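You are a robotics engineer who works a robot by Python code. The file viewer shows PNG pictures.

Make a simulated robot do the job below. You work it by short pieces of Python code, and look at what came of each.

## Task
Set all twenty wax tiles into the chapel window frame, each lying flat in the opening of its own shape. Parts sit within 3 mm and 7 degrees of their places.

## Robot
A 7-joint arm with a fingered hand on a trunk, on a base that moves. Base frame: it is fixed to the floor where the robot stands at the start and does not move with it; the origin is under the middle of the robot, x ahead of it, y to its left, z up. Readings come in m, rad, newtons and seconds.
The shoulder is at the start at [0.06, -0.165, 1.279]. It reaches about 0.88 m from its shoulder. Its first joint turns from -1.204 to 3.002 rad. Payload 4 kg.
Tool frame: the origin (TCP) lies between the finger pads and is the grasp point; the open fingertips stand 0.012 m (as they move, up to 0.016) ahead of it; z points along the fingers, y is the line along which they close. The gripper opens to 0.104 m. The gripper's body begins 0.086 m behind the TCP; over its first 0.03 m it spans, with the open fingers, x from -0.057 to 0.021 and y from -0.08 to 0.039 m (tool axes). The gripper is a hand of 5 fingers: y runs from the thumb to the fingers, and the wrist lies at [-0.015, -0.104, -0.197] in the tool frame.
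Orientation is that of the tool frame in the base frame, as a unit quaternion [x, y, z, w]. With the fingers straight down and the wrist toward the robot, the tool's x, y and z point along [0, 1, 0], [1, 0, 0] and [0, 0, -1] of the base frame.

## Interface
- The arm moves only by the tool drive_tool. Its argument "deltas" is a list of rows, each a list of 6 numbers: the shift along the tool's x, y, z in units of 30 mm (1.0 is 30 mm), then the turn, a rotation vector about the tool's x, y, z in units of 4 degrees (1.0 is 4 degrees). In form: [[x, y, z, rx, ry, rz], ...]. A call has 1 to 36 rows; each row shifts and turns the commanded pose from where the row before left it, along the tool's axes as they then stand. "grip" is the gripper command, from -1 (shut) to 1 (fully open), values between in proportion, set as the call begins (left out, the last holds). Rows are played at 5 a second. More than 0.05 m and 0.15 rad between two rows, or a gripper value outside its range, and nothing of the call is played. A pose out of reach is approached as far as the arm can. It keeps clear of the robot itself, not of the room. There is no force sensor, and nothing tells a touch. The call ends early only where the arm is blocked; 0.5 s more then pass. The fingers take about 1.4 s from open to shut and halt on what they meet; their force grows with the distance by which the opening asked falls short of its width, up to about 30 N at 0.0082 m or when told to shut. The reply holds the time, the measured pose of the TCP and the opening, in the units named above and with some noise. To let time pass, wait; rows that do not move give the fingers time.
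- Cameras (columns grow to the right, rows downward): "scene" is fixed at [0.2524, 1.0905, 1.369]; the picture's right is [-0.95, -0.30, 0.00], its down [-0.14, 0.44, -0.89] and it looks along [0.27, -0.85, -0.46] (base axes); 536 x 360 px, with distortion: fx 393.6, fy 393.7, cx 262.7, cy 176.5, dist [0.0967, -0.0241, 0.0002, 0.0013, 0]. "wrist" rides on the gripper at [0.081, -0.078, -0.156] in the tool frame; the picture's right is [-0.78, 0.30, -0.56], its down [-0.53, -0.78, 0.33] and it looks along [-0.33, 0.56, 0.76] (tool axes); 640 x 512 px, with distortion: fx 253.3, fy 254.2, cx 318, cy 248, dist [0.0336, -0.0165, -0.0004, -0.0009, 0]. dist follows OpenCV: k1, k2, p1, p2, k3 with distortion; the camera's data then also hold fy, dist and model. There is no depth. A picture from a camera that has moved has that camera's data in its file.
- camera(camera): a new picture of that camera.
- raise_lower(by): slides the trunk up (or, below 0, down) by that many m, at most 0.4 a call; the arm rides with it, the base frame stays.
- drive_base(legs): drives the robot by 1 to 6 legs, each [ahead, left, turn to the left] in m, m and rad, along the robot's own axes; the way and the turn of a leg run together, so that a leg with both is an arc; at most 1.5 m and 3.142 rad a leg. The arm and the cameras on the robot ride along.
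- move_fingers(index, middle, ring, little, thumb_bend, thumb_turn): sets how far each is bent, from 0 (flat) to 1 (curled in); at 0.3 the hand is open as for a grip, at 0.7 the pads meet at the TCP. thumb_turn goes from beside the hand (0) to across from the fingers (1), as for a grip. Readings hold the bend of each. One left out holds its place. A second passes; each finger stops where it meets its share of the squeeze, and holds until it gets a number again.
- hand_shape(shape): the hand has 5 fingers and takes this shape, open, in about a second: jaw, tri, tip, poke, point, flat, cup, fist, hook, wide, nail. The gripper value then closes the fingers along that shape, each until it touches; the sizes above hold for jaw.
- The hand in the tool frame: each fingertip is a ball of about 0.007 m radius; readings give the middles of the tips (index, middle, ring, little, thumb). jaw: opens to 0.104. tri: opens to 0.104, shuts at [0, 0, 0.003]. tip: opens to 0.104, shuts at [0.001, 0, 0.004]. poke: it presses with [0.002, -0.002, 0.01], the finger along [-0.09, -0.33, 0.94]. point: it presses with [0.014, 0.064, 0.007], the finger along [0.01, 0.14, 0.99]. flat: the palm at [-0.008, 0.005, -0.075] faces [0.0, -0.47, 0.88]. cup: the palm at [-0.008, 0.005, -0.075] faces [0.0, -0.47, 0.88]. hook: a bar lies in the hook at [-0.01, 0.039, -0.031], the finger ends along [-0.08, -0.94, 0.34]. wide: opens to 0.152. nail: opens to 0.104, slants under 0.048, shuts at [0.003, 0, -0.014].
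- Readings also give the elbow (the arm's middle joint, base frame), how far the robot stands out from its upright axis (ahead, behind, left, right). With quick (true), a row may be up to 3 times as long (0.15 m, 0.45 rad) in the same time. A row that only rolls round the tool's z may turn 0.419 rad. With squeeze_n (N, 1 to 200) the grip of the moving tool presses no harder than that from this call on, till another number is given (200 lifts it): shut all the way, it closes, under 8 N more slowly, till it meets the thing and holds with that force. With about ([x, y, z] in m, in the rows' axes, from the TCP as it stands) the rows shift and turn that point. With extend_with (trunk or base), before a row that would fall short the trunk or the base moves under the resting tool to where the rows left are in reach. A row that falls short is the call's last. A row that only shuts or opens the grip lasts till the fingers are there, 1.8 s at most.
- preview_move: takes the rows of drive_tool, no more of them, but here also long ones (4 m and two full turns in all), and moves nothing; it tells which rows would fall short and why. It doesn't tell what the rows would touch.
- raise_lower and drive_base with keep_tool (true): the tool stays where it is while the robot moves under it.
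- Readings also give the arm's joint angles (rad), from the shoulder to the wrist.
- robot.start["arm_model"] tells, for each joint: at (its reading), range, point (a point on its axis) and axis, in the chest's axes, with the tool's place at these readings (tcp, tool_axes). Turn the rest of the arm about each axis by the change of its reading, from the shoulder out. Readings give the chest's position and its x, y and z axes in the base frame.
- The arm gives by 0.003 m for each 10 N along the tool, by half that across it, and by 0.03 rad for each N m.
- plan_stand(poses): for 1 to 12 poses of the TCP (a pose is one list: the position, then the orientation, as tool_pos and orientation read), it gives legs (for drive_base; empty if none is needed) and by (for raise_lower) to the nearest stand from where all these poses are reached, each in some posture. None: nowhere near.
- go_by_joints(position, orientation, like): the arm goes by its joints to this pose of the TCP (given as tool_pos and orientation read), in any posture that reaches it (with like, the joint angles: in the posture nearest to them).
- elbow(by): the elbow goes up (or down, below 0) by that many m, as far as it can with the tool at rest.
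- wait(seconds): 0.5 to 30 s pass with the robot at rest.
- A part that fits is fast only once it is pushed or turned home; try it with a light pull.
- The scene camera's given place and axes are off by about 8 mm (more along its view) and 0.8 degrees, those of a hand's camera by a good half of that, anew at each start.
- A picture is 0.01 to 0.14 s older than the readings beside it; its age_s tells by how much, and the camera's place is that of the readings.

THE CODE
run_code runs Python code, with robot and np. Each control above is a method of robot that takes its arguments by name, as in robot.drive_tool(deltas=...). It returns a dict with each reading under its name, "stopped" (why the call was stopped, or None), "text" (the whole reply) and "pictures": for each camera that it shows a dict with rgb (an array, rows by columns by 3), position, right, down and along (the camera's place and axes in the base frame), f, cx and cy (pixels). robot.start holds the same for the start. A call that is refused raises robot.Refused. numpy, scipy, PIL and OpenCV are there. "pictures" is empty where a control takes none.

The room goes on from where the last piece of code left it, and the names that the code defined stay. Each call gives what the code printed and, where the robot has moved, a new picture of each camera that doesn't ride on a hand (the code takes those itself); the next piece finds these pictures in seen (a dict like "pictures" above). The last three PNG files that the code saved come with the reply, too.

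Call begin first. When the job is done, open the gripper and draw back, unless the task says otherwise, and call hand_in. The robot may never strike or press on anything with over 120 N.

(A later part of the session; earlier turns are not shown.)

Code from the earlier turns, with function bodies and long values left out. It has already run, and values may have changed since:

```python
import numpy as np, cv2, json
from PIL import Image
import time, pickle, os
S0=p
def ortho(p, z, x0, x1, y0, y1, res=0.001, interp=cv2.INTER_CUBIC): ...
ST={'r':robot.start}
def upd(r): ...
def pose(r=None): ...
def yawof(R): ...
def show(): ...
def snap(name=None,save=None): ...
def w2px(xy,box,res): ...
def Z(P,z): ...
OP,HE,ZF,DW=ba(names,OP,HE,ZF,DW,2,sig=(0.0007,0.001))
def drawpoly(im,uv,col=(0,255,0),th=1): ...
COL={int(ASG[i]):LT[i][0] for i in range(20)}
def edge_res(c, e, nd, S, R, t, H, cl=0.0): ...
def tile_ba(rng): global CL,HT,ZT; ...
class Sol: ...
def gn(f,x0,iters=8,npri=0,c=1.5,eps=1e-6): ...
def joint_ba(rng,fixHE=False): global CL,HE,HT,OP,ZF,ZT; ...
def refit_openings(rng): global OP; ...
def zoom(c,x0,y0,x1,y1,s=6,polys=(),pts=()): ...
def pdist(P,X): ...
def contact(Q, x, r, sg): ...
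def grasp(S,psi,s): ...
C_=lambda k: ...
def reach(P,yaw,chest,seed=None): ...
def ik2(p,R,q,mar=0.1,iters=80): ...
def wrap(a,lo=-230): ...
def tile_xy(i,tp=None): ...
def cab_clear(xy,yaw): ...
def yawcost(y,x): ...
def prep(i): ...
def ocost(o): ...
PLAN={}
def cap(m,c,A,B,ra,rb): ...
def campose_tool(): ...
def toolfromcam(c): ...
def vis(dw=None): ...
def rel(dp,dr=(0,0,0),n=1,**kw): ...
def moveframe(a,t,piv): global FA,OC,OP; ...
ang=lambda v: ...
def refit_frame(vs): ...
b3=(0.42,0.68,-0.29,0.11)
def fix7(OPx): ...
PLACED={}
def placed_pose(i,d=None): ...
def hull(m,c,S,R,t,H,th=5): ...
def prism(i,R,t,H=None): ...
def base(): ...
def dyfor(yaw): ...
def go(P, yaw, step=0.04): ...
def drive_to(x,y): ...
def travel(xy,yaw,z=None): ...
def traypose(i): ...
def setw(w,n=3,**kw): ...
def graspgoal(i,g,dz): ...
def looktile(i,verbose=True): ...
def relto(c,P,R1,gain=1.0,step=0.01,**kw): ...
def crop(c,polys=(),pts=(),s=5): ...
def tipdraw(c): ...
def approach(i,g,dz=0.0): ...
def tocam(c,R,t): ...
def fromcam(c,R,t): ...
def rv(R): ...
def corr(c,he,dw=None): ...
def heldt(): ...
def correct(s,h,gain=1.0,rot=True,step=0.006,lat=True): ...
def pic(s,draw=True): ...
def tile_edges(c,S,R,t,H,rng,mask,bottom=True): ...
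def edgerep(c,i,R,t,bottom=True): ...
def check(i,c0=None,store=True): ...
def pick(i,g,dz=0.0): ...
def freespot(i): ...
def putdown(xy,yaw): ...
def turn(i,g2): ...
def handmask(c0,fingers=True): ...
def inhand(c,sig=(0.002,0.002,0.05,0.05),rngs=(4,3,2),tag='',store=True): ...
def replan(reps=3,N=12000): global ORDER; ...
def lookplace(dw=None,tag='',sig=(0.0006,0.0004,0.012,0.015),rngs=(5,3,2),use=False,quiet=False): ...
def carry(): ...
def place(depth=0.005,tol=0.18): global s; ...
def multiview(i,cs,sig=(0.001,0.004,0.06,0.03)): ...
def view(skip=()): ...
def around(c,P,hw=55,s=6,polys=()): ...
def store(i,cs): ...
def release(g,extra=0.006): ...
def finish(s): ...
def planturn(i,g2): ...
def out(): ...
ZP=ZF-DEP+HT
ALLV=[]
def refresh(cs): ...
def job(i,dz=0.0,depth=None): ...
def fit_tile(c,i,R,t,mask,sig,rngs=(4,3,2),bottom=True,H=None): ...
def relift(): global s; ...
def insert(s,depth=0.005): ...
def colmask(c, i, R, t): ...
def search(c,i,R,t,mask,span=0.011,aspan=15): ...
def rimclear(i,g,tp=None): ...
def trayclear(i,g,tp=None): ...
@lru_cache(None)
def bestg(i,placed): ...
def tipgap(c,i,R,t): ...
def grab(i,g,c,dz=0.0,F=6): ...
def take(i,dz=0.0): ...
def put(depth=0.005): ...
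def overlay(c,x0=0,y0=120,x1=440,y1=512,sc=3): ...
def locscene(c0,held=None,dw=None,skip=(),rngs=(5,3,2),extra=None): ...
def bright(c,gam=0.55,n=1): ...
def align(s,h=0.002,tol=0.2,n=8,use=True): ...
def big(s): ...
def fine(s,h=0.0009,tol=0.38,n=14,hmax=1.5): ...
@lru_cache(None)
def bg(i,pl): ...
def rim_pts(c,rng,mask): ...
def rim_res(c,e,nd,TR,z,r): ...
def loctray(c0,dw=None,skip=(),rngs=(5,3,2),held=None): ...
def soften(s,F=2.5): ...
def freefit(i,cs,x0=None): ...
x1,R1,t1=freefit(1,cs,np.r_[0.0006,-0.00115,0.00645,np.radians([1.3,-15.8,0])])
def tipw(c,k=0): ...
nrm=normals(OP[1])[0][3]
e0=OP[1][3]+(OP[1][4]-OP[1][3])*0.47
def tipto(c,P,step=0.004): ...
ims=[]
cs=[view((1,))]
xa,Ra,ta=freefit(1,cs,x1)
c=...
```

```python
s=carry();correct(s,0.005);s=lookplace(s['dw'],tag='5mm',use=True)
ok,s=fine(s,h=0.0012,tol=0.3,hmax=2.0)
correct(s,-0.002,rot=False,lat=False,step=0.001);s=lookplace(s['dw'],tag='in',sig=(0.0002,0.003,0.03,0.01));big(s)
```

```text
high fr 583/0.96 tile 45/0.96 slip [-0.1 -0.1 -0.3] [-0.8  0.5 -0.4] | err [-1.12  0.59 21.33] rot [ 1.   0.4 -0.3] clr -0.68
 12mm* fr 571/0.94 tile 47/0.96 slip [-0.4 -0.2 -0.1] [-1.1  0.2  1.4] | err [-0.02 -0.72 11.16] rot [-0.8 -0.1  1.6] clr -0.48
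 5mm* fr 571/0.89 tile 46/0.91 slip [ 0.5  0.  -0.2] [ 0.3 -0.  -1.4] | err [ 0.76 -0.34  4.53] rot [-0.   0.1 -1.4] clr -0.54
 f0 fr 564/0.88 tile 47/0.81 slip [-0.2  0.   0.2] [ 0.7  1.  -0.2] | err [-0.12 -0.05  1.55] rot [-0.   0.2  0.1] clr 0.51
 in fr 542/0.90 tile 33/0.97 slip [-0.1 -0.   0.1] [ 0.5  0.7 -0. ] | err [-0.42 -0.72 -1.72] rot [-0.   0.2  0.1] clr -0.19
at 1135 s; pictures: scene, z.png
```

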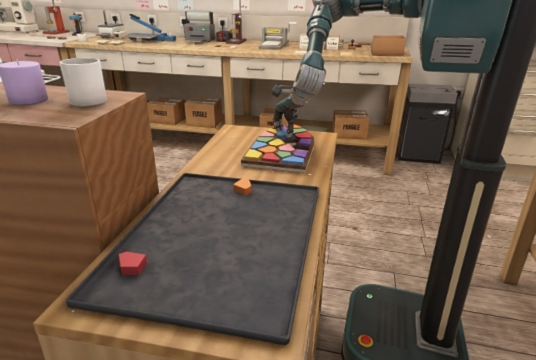

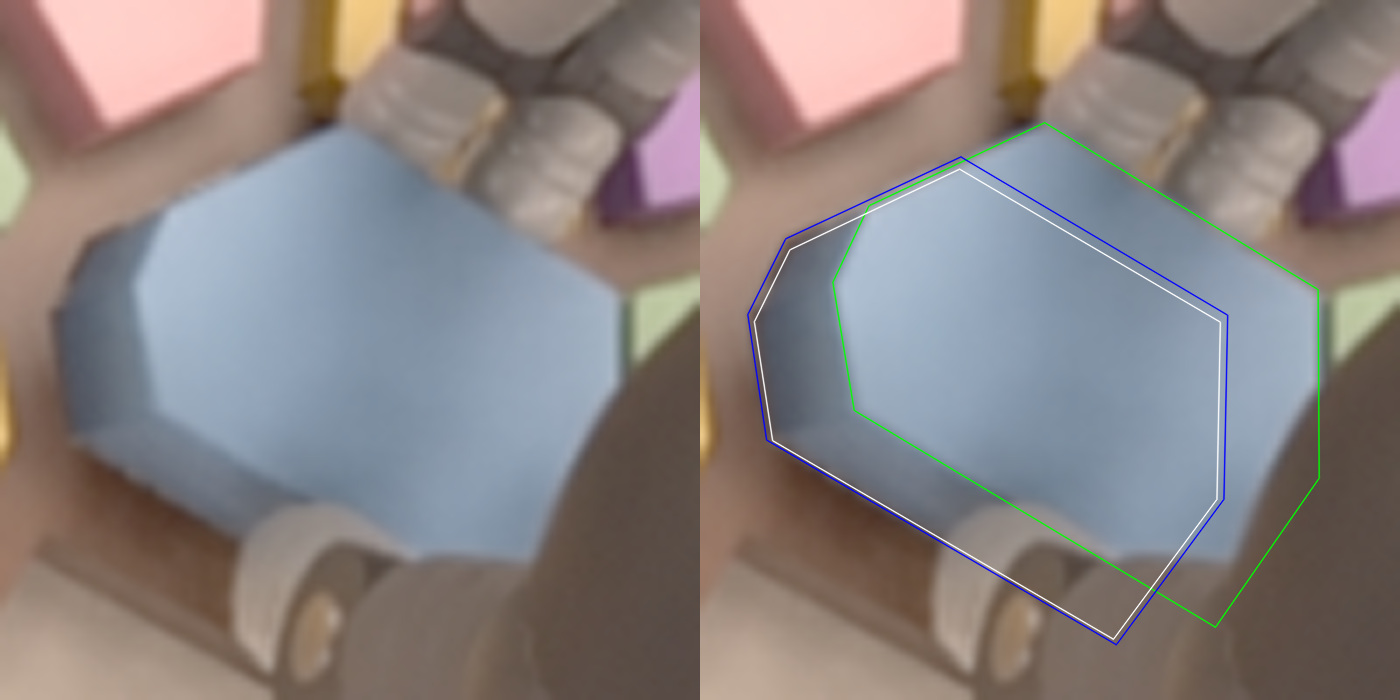

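```python
correct(s,-0.0026,rot=False,gain=0.6,step=0.001);s=lookplace(s['dw'],tag='in',sig=(0.0002,0.003,0.03,0.01))
ST['pics']=[]
if finish(s):refresh(ST['cs'])
out();os.replace('z.png','z0.png')
if 16 in PLACED: take(17,dz=0.0018)
```

```text
in fr 545/0.89 tile 32/0.91 slip [-0.2 -0.   0.2] [0.5 0.2 0.2] | err [ 0.23  0.73 -3.06] rot [-0.   0.2  0. ] clr -0.11
 check 16 free [-0.37 -0.34 -0.48] [ 0.6  0.6 -0.2] 91 1.0 flat [-0.4  -0.02] -0.32 84 0.94
tile 16 SEATED placed 18
 poor fits [(4, 250, 0.65)]
clear on tray 12.0
 tray {'n': 129, 'rim': 49, 'med': 0.134, 'inl': 0.99, 'sz': 0.27} dw [ 0.2 -0.4 -0.2] tile 80 0.122 0.97 moved [-0.   0.1  0. ]
 tray {'n': 115, 'rim': 41, 'med': 0.123, 'inl': 0.94, 'sz': 0.26} dw [ 1.   0.5 -0.5] tile 74 0.102 0.93 moved [-0.   0.1 -0.1]
 above: off [ 0.5 -0.7 12.6]
 down: off [-0.2  0.4 -0.4]
 search score 1.73 shift [-1.  0.] turn 2.5
 search score 1.73 shift [-1.  0.] turn 2.5
 closed [52, 52, 52] {'n': 55, 'med': 0.142, 'inl': 0.95, 'sd': 'b-0.12'} moved [-1.3  0.4 -0. ] [ 0.1 -0.2  0.4] gap [-2.6 -1.6 -1.8]
 hand lifted 55 0.098 0.82 d [-0.02 -0.1  -0.07] [ 1.23 -0.28  0.04] sd b-0.12
 tilt [-0.42 -1.31] w 0.0377 of 0.0432 gap [-2.6 -1.6 -1.8] depth [1.6 2.4 2.8]
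at 1156 s; pictures: scene, z0.png, z.png
```

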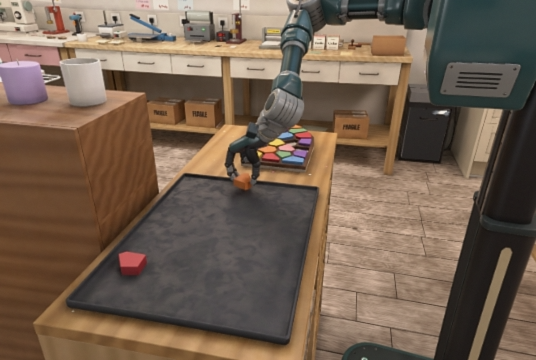

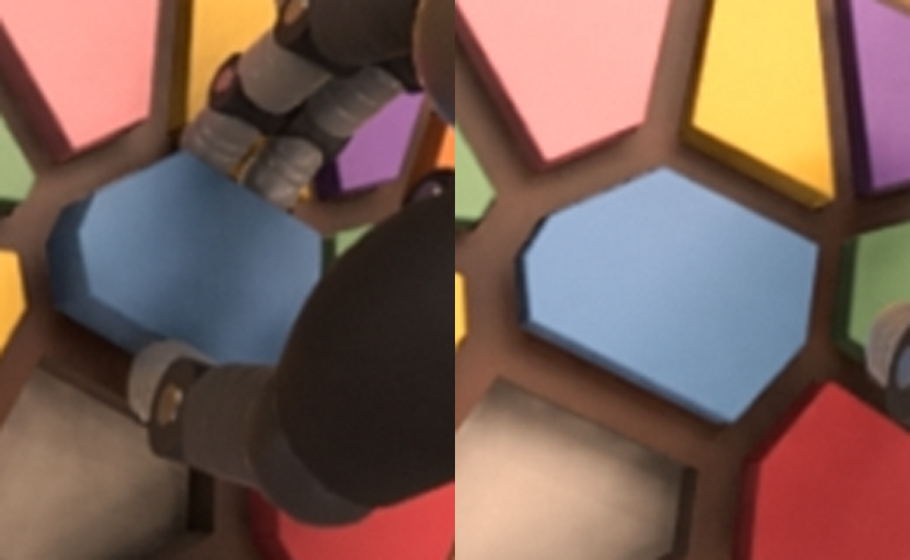

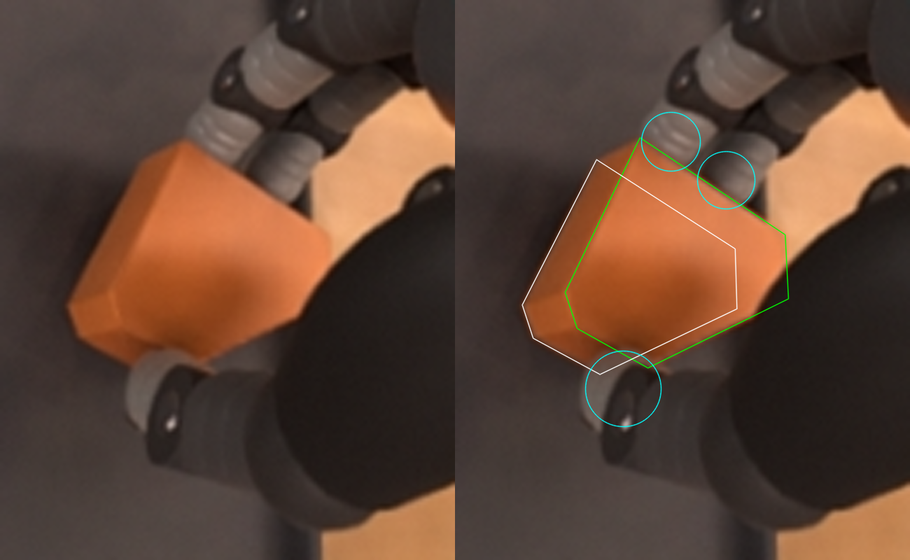

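```python
ALLV[:]=ALLV[-2:];refresh([])
s=carry();correct(s,0.005);s=lookplace(s['dw'],tag='5mm',use=True)
ok,s=fine(s,h=0.0012,tol=0.3,hmax=2.0)
correct(s,-0.002,rot=False,lat=False,step=0.001);s=lookplace(s['dw'],tag='in',sig=(0.0002,0.003,0.03,0.01));big(s)
```

```text
high fr 757/0.94 tile 54/0.94 slip [ 0.2 -0.2 -0.1] [0.8 0.4 0.2] | err [-2.11  1.46 21.65] rot [ 0.6 -0.7 -0. ] clr -1.86
 12mm fr 733/0.93 tile 54/0.93 slip [ 0.3 -0.2 -0.1] [0.8 0.5 0.2] | err [-0.36 -0.58 12.87] rot [ 0.  -0.3 -0. ] clr -0.03
 5mm fr 715/0.89 tile 52/0.94 slip [ 0.3 -0.2 -0.2] [0.6 0.7 0.1] | err [-0.16  0.03  4.98] rot [-0.1  0.2 -0. ] clr 0.47
 f0 fr 727/0.90 tile 54/0.89 slip [ 0.2 -0.3 -0.1] [ 0.2  1.2 -0. ] | err [0.55 0.07 1.47] rot [-0.1  0.2 -0. ] clr 0.18
 f1 fr 720/0.89 tile 55/0.82 slip [ 0.2 -0.3 -0.1] [0.3 1.3 0. ] | err [ 0.28 -0.19  0.92] rot [-0.1  0.2 -0. ] clr 0.31
 in fr 723/0.87 tile 35/0.97 slip [ 0.2 -0.   0.1] [ 0.8  1.3 -0. ] | err [-0.52 -0.08 -2.14] rot [-0.1  0.1 -0. ] clr 0.12
at 1169 s; pictures: scene, z.png
```

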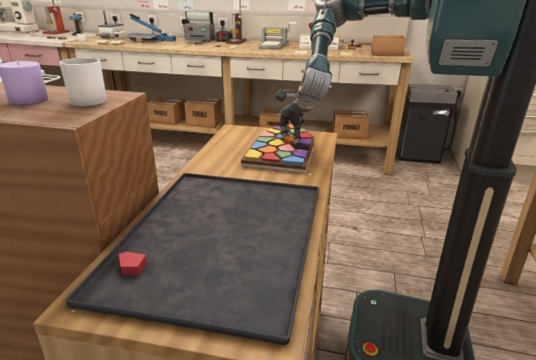

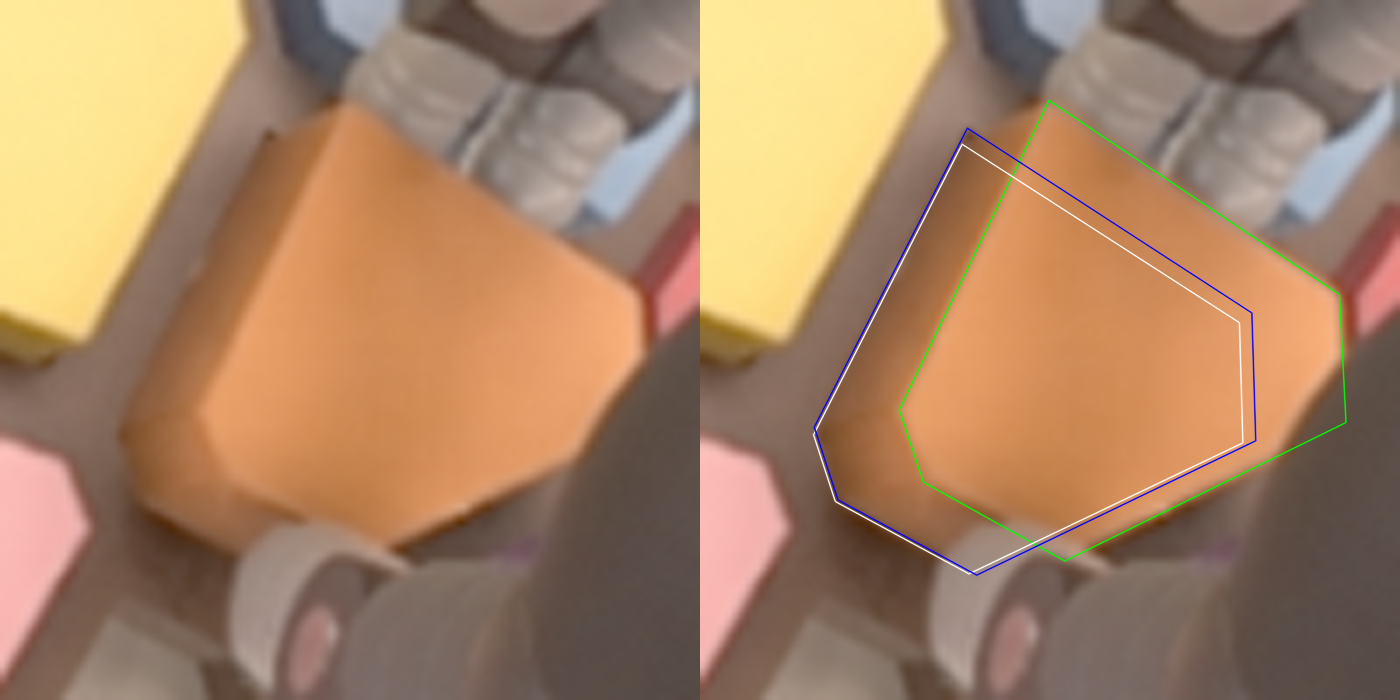

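```python
ST['pics']=[]
if finish(s):refresh(ST['cs'])
out();os.replace('z.png','z0.png')
if 17 in PLACED:
    g=PLAN[10];P,y=graspgoal(10,g,0);print(y,cab_clear(P[:2],y),trayclear(10,g))
    take(10,dz=0.0018)
```

```text
check 17 free [-0.31 -0.23  0.28] [ 1.   0.5 -0.4] 96 1.0 flat [-0.36 -0.31] -0.36 96 1.0
tile 17 SEATED placed 19
 poor fits [(16, 185, 0.49)]
38.83883928105382 0.025183625745599753 12.522311564387389
clear on tray 12.5
 tray {'n': 106, 'rim': 45, 'med': 0.11, 'inl': 0.94, 'sz': 0.21} dw [ 2.  -1.3 -1.1] tile 61 0.084 1.0 moved [ 0.1 -0.2  0.1]
 tray {'n': 113, 'rim': 45, 'med': 0.108, 'inl': 0.98, 'sz': 0.19} dw [ 1.5  0.2 -1.2] tile 67 0.102 0.97 moved [ 0.  -0.1 -0. ]
 above: off [ 0.2 -0.  15. ]
 down: off [-0.1 -0.2 -0.2]
 search score 1.64 shift [-1. -1.] turn -2.5
 search score 1.64 shift [-1. -1.] turn -2.5
 closed [50, 50, 50] {'n': 54, 'med': 0.109, 'inl': 0.93, 'sd': 'b-0.01'} moved [-0.8 -0.9 -0. ] [ 0.1  0.2 -0.9] gap [-2.2 -2.7 -1.5]
 hand lifted 51 0.066 0.92 d [-0.19 -0.03 -0.06] [-0.24  0.02  0.6 ] sd b-0.03
 tilt [0.3  0.01] w 0.0421 of 0.0470 gap [-2.4 -2.4 -1.4] depth [2.2 2.4 2.8]
at 1192 s; pictures: scene, z0.png, z.png
```

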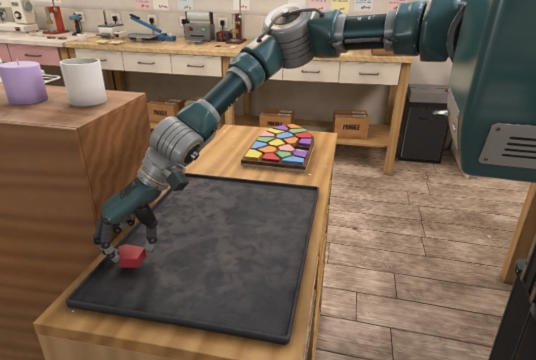

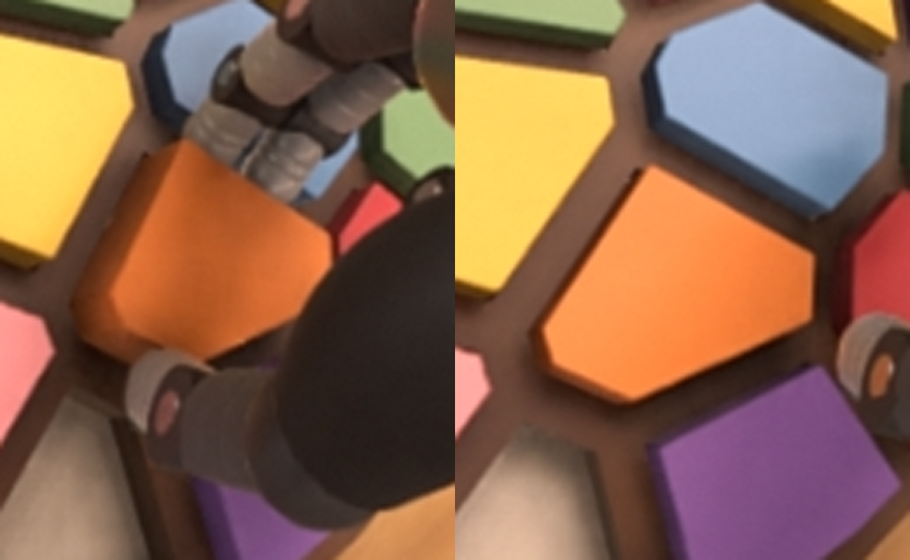

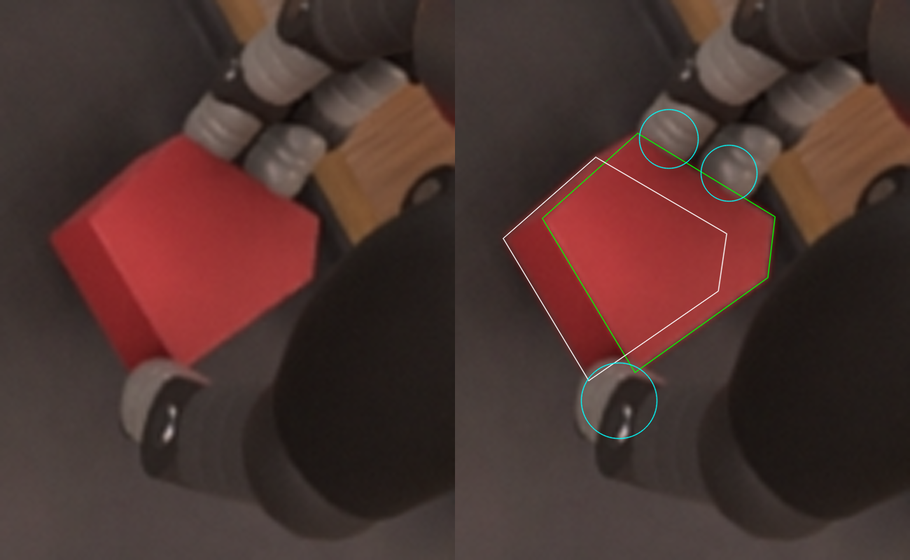

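```python
ALLV[:]=ALLV[-2:];refresh([]);print(np.round(PLACED[16]*1000,2),np.round(PLACED[4]*1000,2))
s=carry();correct(s,0.005);s=lookplace(s['dw'],tag='5mm',use=True)
ok,s=fine(s,h=0.0012,tol=0.3,hmax=2.0)
correct(s,-0.002,rot=False,lat=False,step=0.001);s=lookplace(s['dw'],tag='in',sig=(0.0002,0.003,0.03,0.01));big(s)
```

```text
[ 0.34 -0.9  -2.6 ] [ 0.55 -0.38  5.12]
 high fr 690/0.97 tile 48/0.73 slip [ 0.1  0.2 -0.1] [-0.9 -0.6  0.5] | err [-0.15 -1.17 23.01] rot [-0.4  0.4 -0.3] clr -0.63
 12mm fr 677/0.94 tile 49/0.84 slip [ 0.   0.1 -0.2] [-0.2 -0.2  0.5] | err [ 0.11 -0.23 11.6 ] rot [-0.2 -0.   0.2] clr 0.34
 5mm fr 669/0.96 tile 52/0.71 slip [-0.   0.1 -0.1] [-0.3 -0.3  0.5] | err [0.25 0.44 4.67] rot [-0.2 -0.   0.2] clr 0.09
 f0 fr 655/0.97 tile 52/0.81 slip [-0.1 -0.  -0.2] [ 0.1 -0.4 -0.1] | err [-0.36  0.2   0.88] rot [ 0.4  0.2 -0.3] clr 0.23
 f1 fr 653/0.97 tile 53/0.79 slip [-0.1 -0.  -0.2] [ 0.  -0.3 -0.1] | err [-0.25  0.16  0.97] rot [ 0.4  0.2 -0.3] clr 0.33
 in fr 646/0.96 tile 42/0.76 slip [ 0.   0.  -0.4] [-0.4 -0.1  0.2] | err [ 0.08  0.13 -1.31] rot [ 0.4  0.2 -0.3] clr 0.44
at 1208 s; pictures: scene, z.png
```

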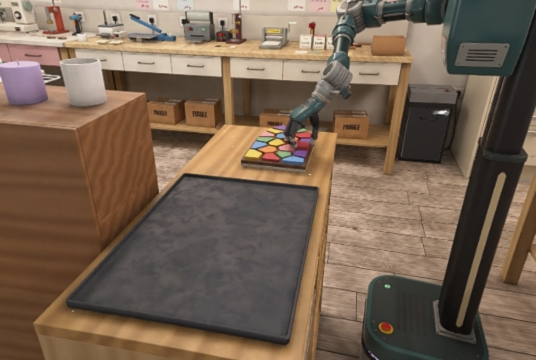

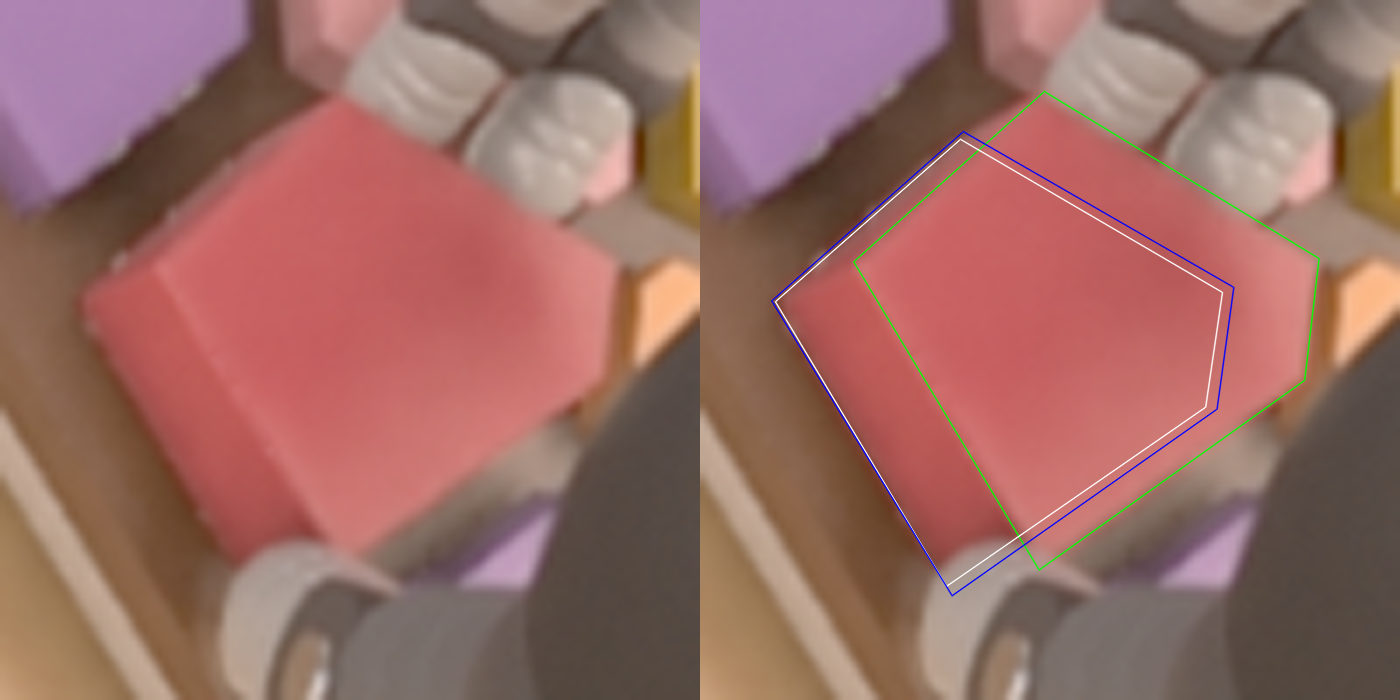

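```python
correct(s,-0.0022,rot=False,lat=False,step=0.001);s=lookplace(s['dw'],tag='in',sig=(0.0002,0.003,0.03,0.01))
ST['pics']=[]
if finish(s):refresh(ST['cs'])
out()
```

```text
in fr 642/0.97 tile 42/0.81 slip [ 0.   0.  -0.4] [-0.3 -0.1  0.2] | err [ 0.04 -0.14 -1.71] rot [ 0.4  0.2 -0.3] clr 0.41
 check 10 free [-0.2  -0.02 -0.38] [-1.9  0.7  0. ] 96 1.0 flat [-0.31 -0.13] 0.2 96 0.98
tile 10 SEATED placed 20
at 1214 s; pictures: scene, z.png
```

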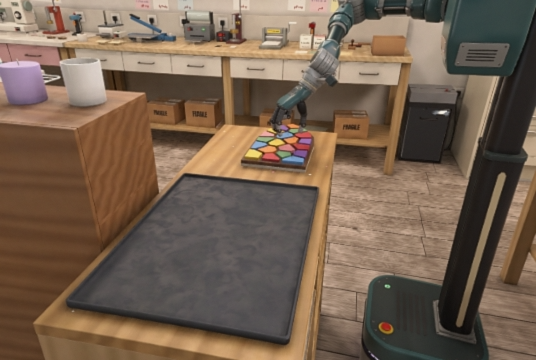

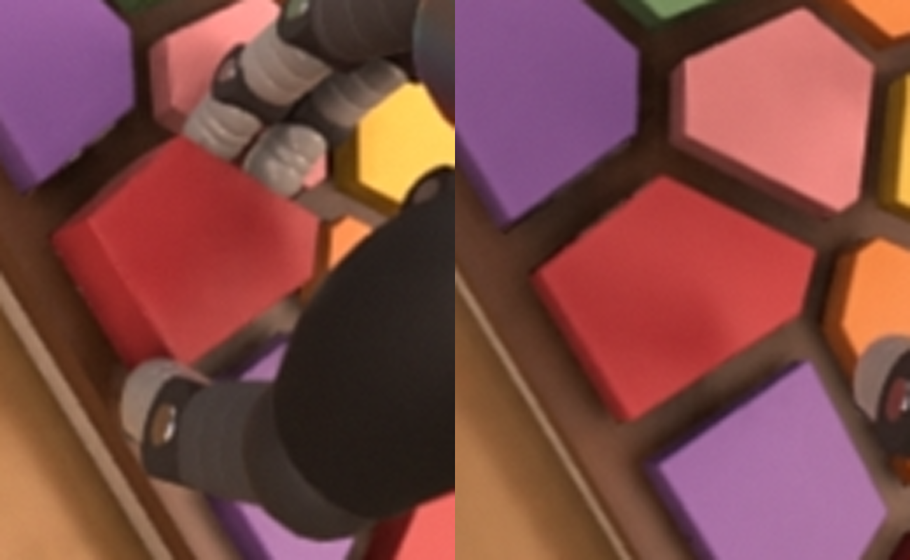

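```python
FV=[]
travel(np.array([0.56,-0.08]),-40)
for P,y in[((0.56,-0.08,0.955),-40),((0.60,-0.04,0.95),-5),((0.53,-0.06,0.95),-5),((0.53,-0.17,0.95),-5),((0.61,-0.19,0.95),-15),((0.55,-0.22,0.95),-50),((0.49,-0.20,0.95),-90),((0.49,-0.08,0.95),-90),((0.46,-0.10,0.95),-130)]:
    try: go(P,y);FV.append(view());print(FV[-1]['inf'])
    except RuntimeError as e: print(str(e)[:120])
for i in range(20):
    x,n_,inl=multiview(i,FV);print(i,COL[i],'offset mm',np.round(x[:3]*1000,1),'tilt/turn deg',np.round(np.degrees(x[3:]),1),n_,round(inl,2))
ims=[]
for c in FV:
    d=dict(c);im=c['rgb'].copy();im[c['mask']>0]=0;d['rgb']=im;ims.append(ortho(d,ZP,*b3,0.0003))
ims=np.array(ims).astype(np.float32);ims[ims.sum(-1)==0]=np.nan;im=np.nan_to_num(np.nanmedian(ims,0)).astype(np.uint8)
for P in OP: drawpoly(im,w2px(P,b3,0.0003),(255,255,255))
Image.fromarray(im).save('o.png')
```

```text
{'n': 830, 'med': 0.098, 'inl': 0.92}
{'n': 900, 'med': 0.119, 'inl': 0.94}
{'n': 824, 'med': 0.114, 'inl': 0.96}
{'n': 824, 'med': 0.129, 'inl': 0.9}
{'n': 547, 'med': 0.101, 'inl': 0.96}
{'n': 508, 'med': 0.103, 'inl': 0.91}
{'n': 557, 'med': 0.1, 'inl': 0.95}
{'n': 953, 'med': 0.118, 'inl': 0.96}
{'n': 727, 'med': 0.13, 'inl': 0.86}
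0 yellow offset mm [ 0.1  0.5 -0.2] tilt/turn deg [ 0.2 -0.2  0.1] 210 1.0
1 blue offset mm [-0.6  0.1  0.1] tilt/turn deg [0.4 1.1 0. ] 305 1.0
2 green offset mm [-0.1  0.3  0.1] tilt/turn deg [0.3 0.5 0.8] 263 0.97
3 pink offset mm [-0.2 -0.1  0. ] tilt/turn deg [-0.1  0.3  0.1] 241 0.99
4 yellow offset mm [ 0.6 -0.3  0. ] tilt/turn deg [-0.1  0.3  0.2] 326 1.0
5 purple offset mm [ 0.4 -0.3 -0.3] tilt/turn deg [1.1 0.2 1. ] 314 0.89
6 orange offset mm [-0.5 -0.3 -0.1] tilt/turn deg [ 0.  -0.3  0.6] 342 0.96
7 green offset mm [ 0.5 -0.1 -0.1] tilt/turn deg [ 0.5 -0.1  0.2] 314 1.0
8 red offset mm [ 0.3 -0.5 -0.1] tilt/turn deg [ 0.4 -0.3 -0.2] 373 0.96
9 purple offset mm [ 0.   0.3 -0.2] tilt/turn deg [ 0.2 -0.4  0.6] 324 1.0
10 red offset mm [-0.4 -0.3 -0.3] tilt/turn deg [ 0.9 -0.7  0.3] 221 0.98
11 purple offset mm [-0.2  0.3 -0.2] tilt/turn deg [-0.1 -1.7 -0. ] 209 1.0
12 blue offset mm [ 0.5 -0.  -0.2] tilt/turn deg [-1.6 -0.4  0.3] 128 0.99
13 red offset mm [-0.2 -0.5 -0.2] tilt/turn deg [-1.   0.6 -0.2] 161 1.0
14 orange offset mm [-0.   0.6 -0.1] tilt/turn deg [-0.2  0.1  0.1] 260 0.99
15 yellow offset mm [ 0.3 -0.1  0.1] tilt/turn deg [ 0.3 -0.2  0.5] 264 1.0
16 blue offset mm [ 0.3 -0.8 -0. ] tilt/turn deg [ 0.5  0.3 -0. ] 413 0.94
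17 orange offset mm [-0.3 -0.3 -0. ] tilt/turn deg [ 0.3 -0.  -0.5] 357 1.0
18 pink offset mm [-0.  0. -0.] tilt/turn deg [-0.1 -0.1  0.5] 266 0.98
19 green offset mm [-0.5  0.2 -0.2] tilt/turn deg [-0.3  0.  -0.3] 167 0.99
at 1237 s; pictures: scene, o.png
```

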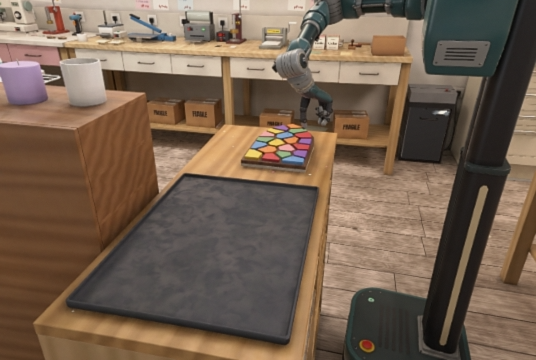

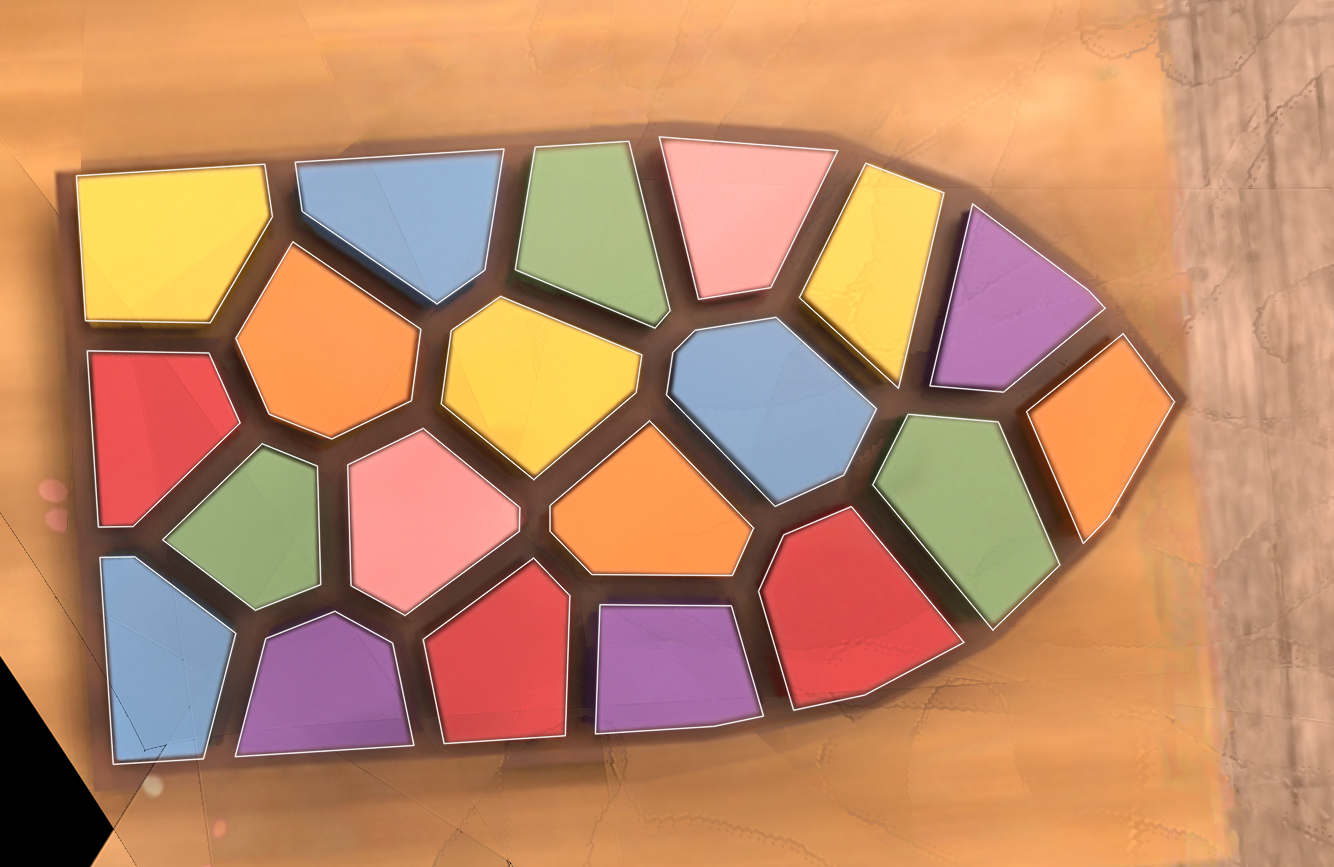

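```python
p,R=pose();go([p[0],p[1],1.03],wrap(yawof(R),-200));go([0.48,-0.2,1.06],-30)
upd(robot.drive_tool(deltas=[[0]*6]*5,grip=1))
r=upd(robot.drive_base(legs=[[-0.12,0,0]]));upd(robot.wait(seconds=2));show()
c=snap();s2=robot.camera(camera='scene')['pictures']['scene']
Image.fromarray(c['rgb']).save('w.png');Image.fromarray(np.hstack([S0['rgb'],s2['rgb']])).save('s.png')
```

```text
p [ 0.3613 -0.1997  1.0628] yaw -30.2 z [ 0.002  0.001 -1.   ] w 0.097 q [2.086, 0.862, -2.217, 2.501, -2.128, 1.518, -0.955] t 1251.6
at 1253 s; pictures: scene, w.png, s.png
```

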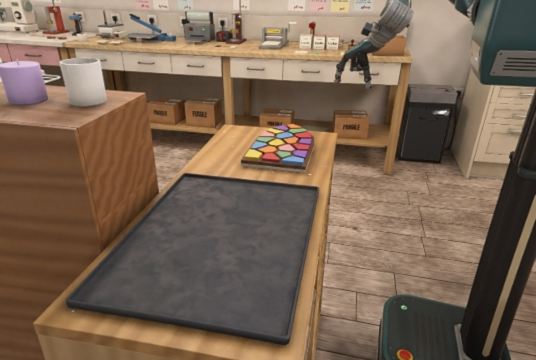

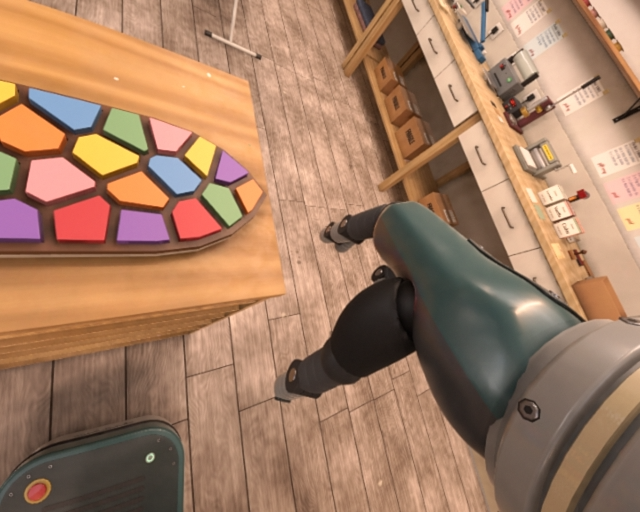

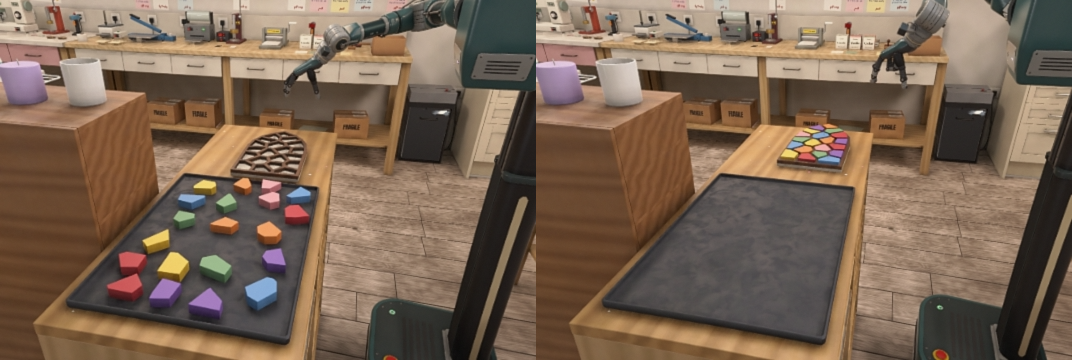

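Request:
hand_in()

```text
Handed in.
```

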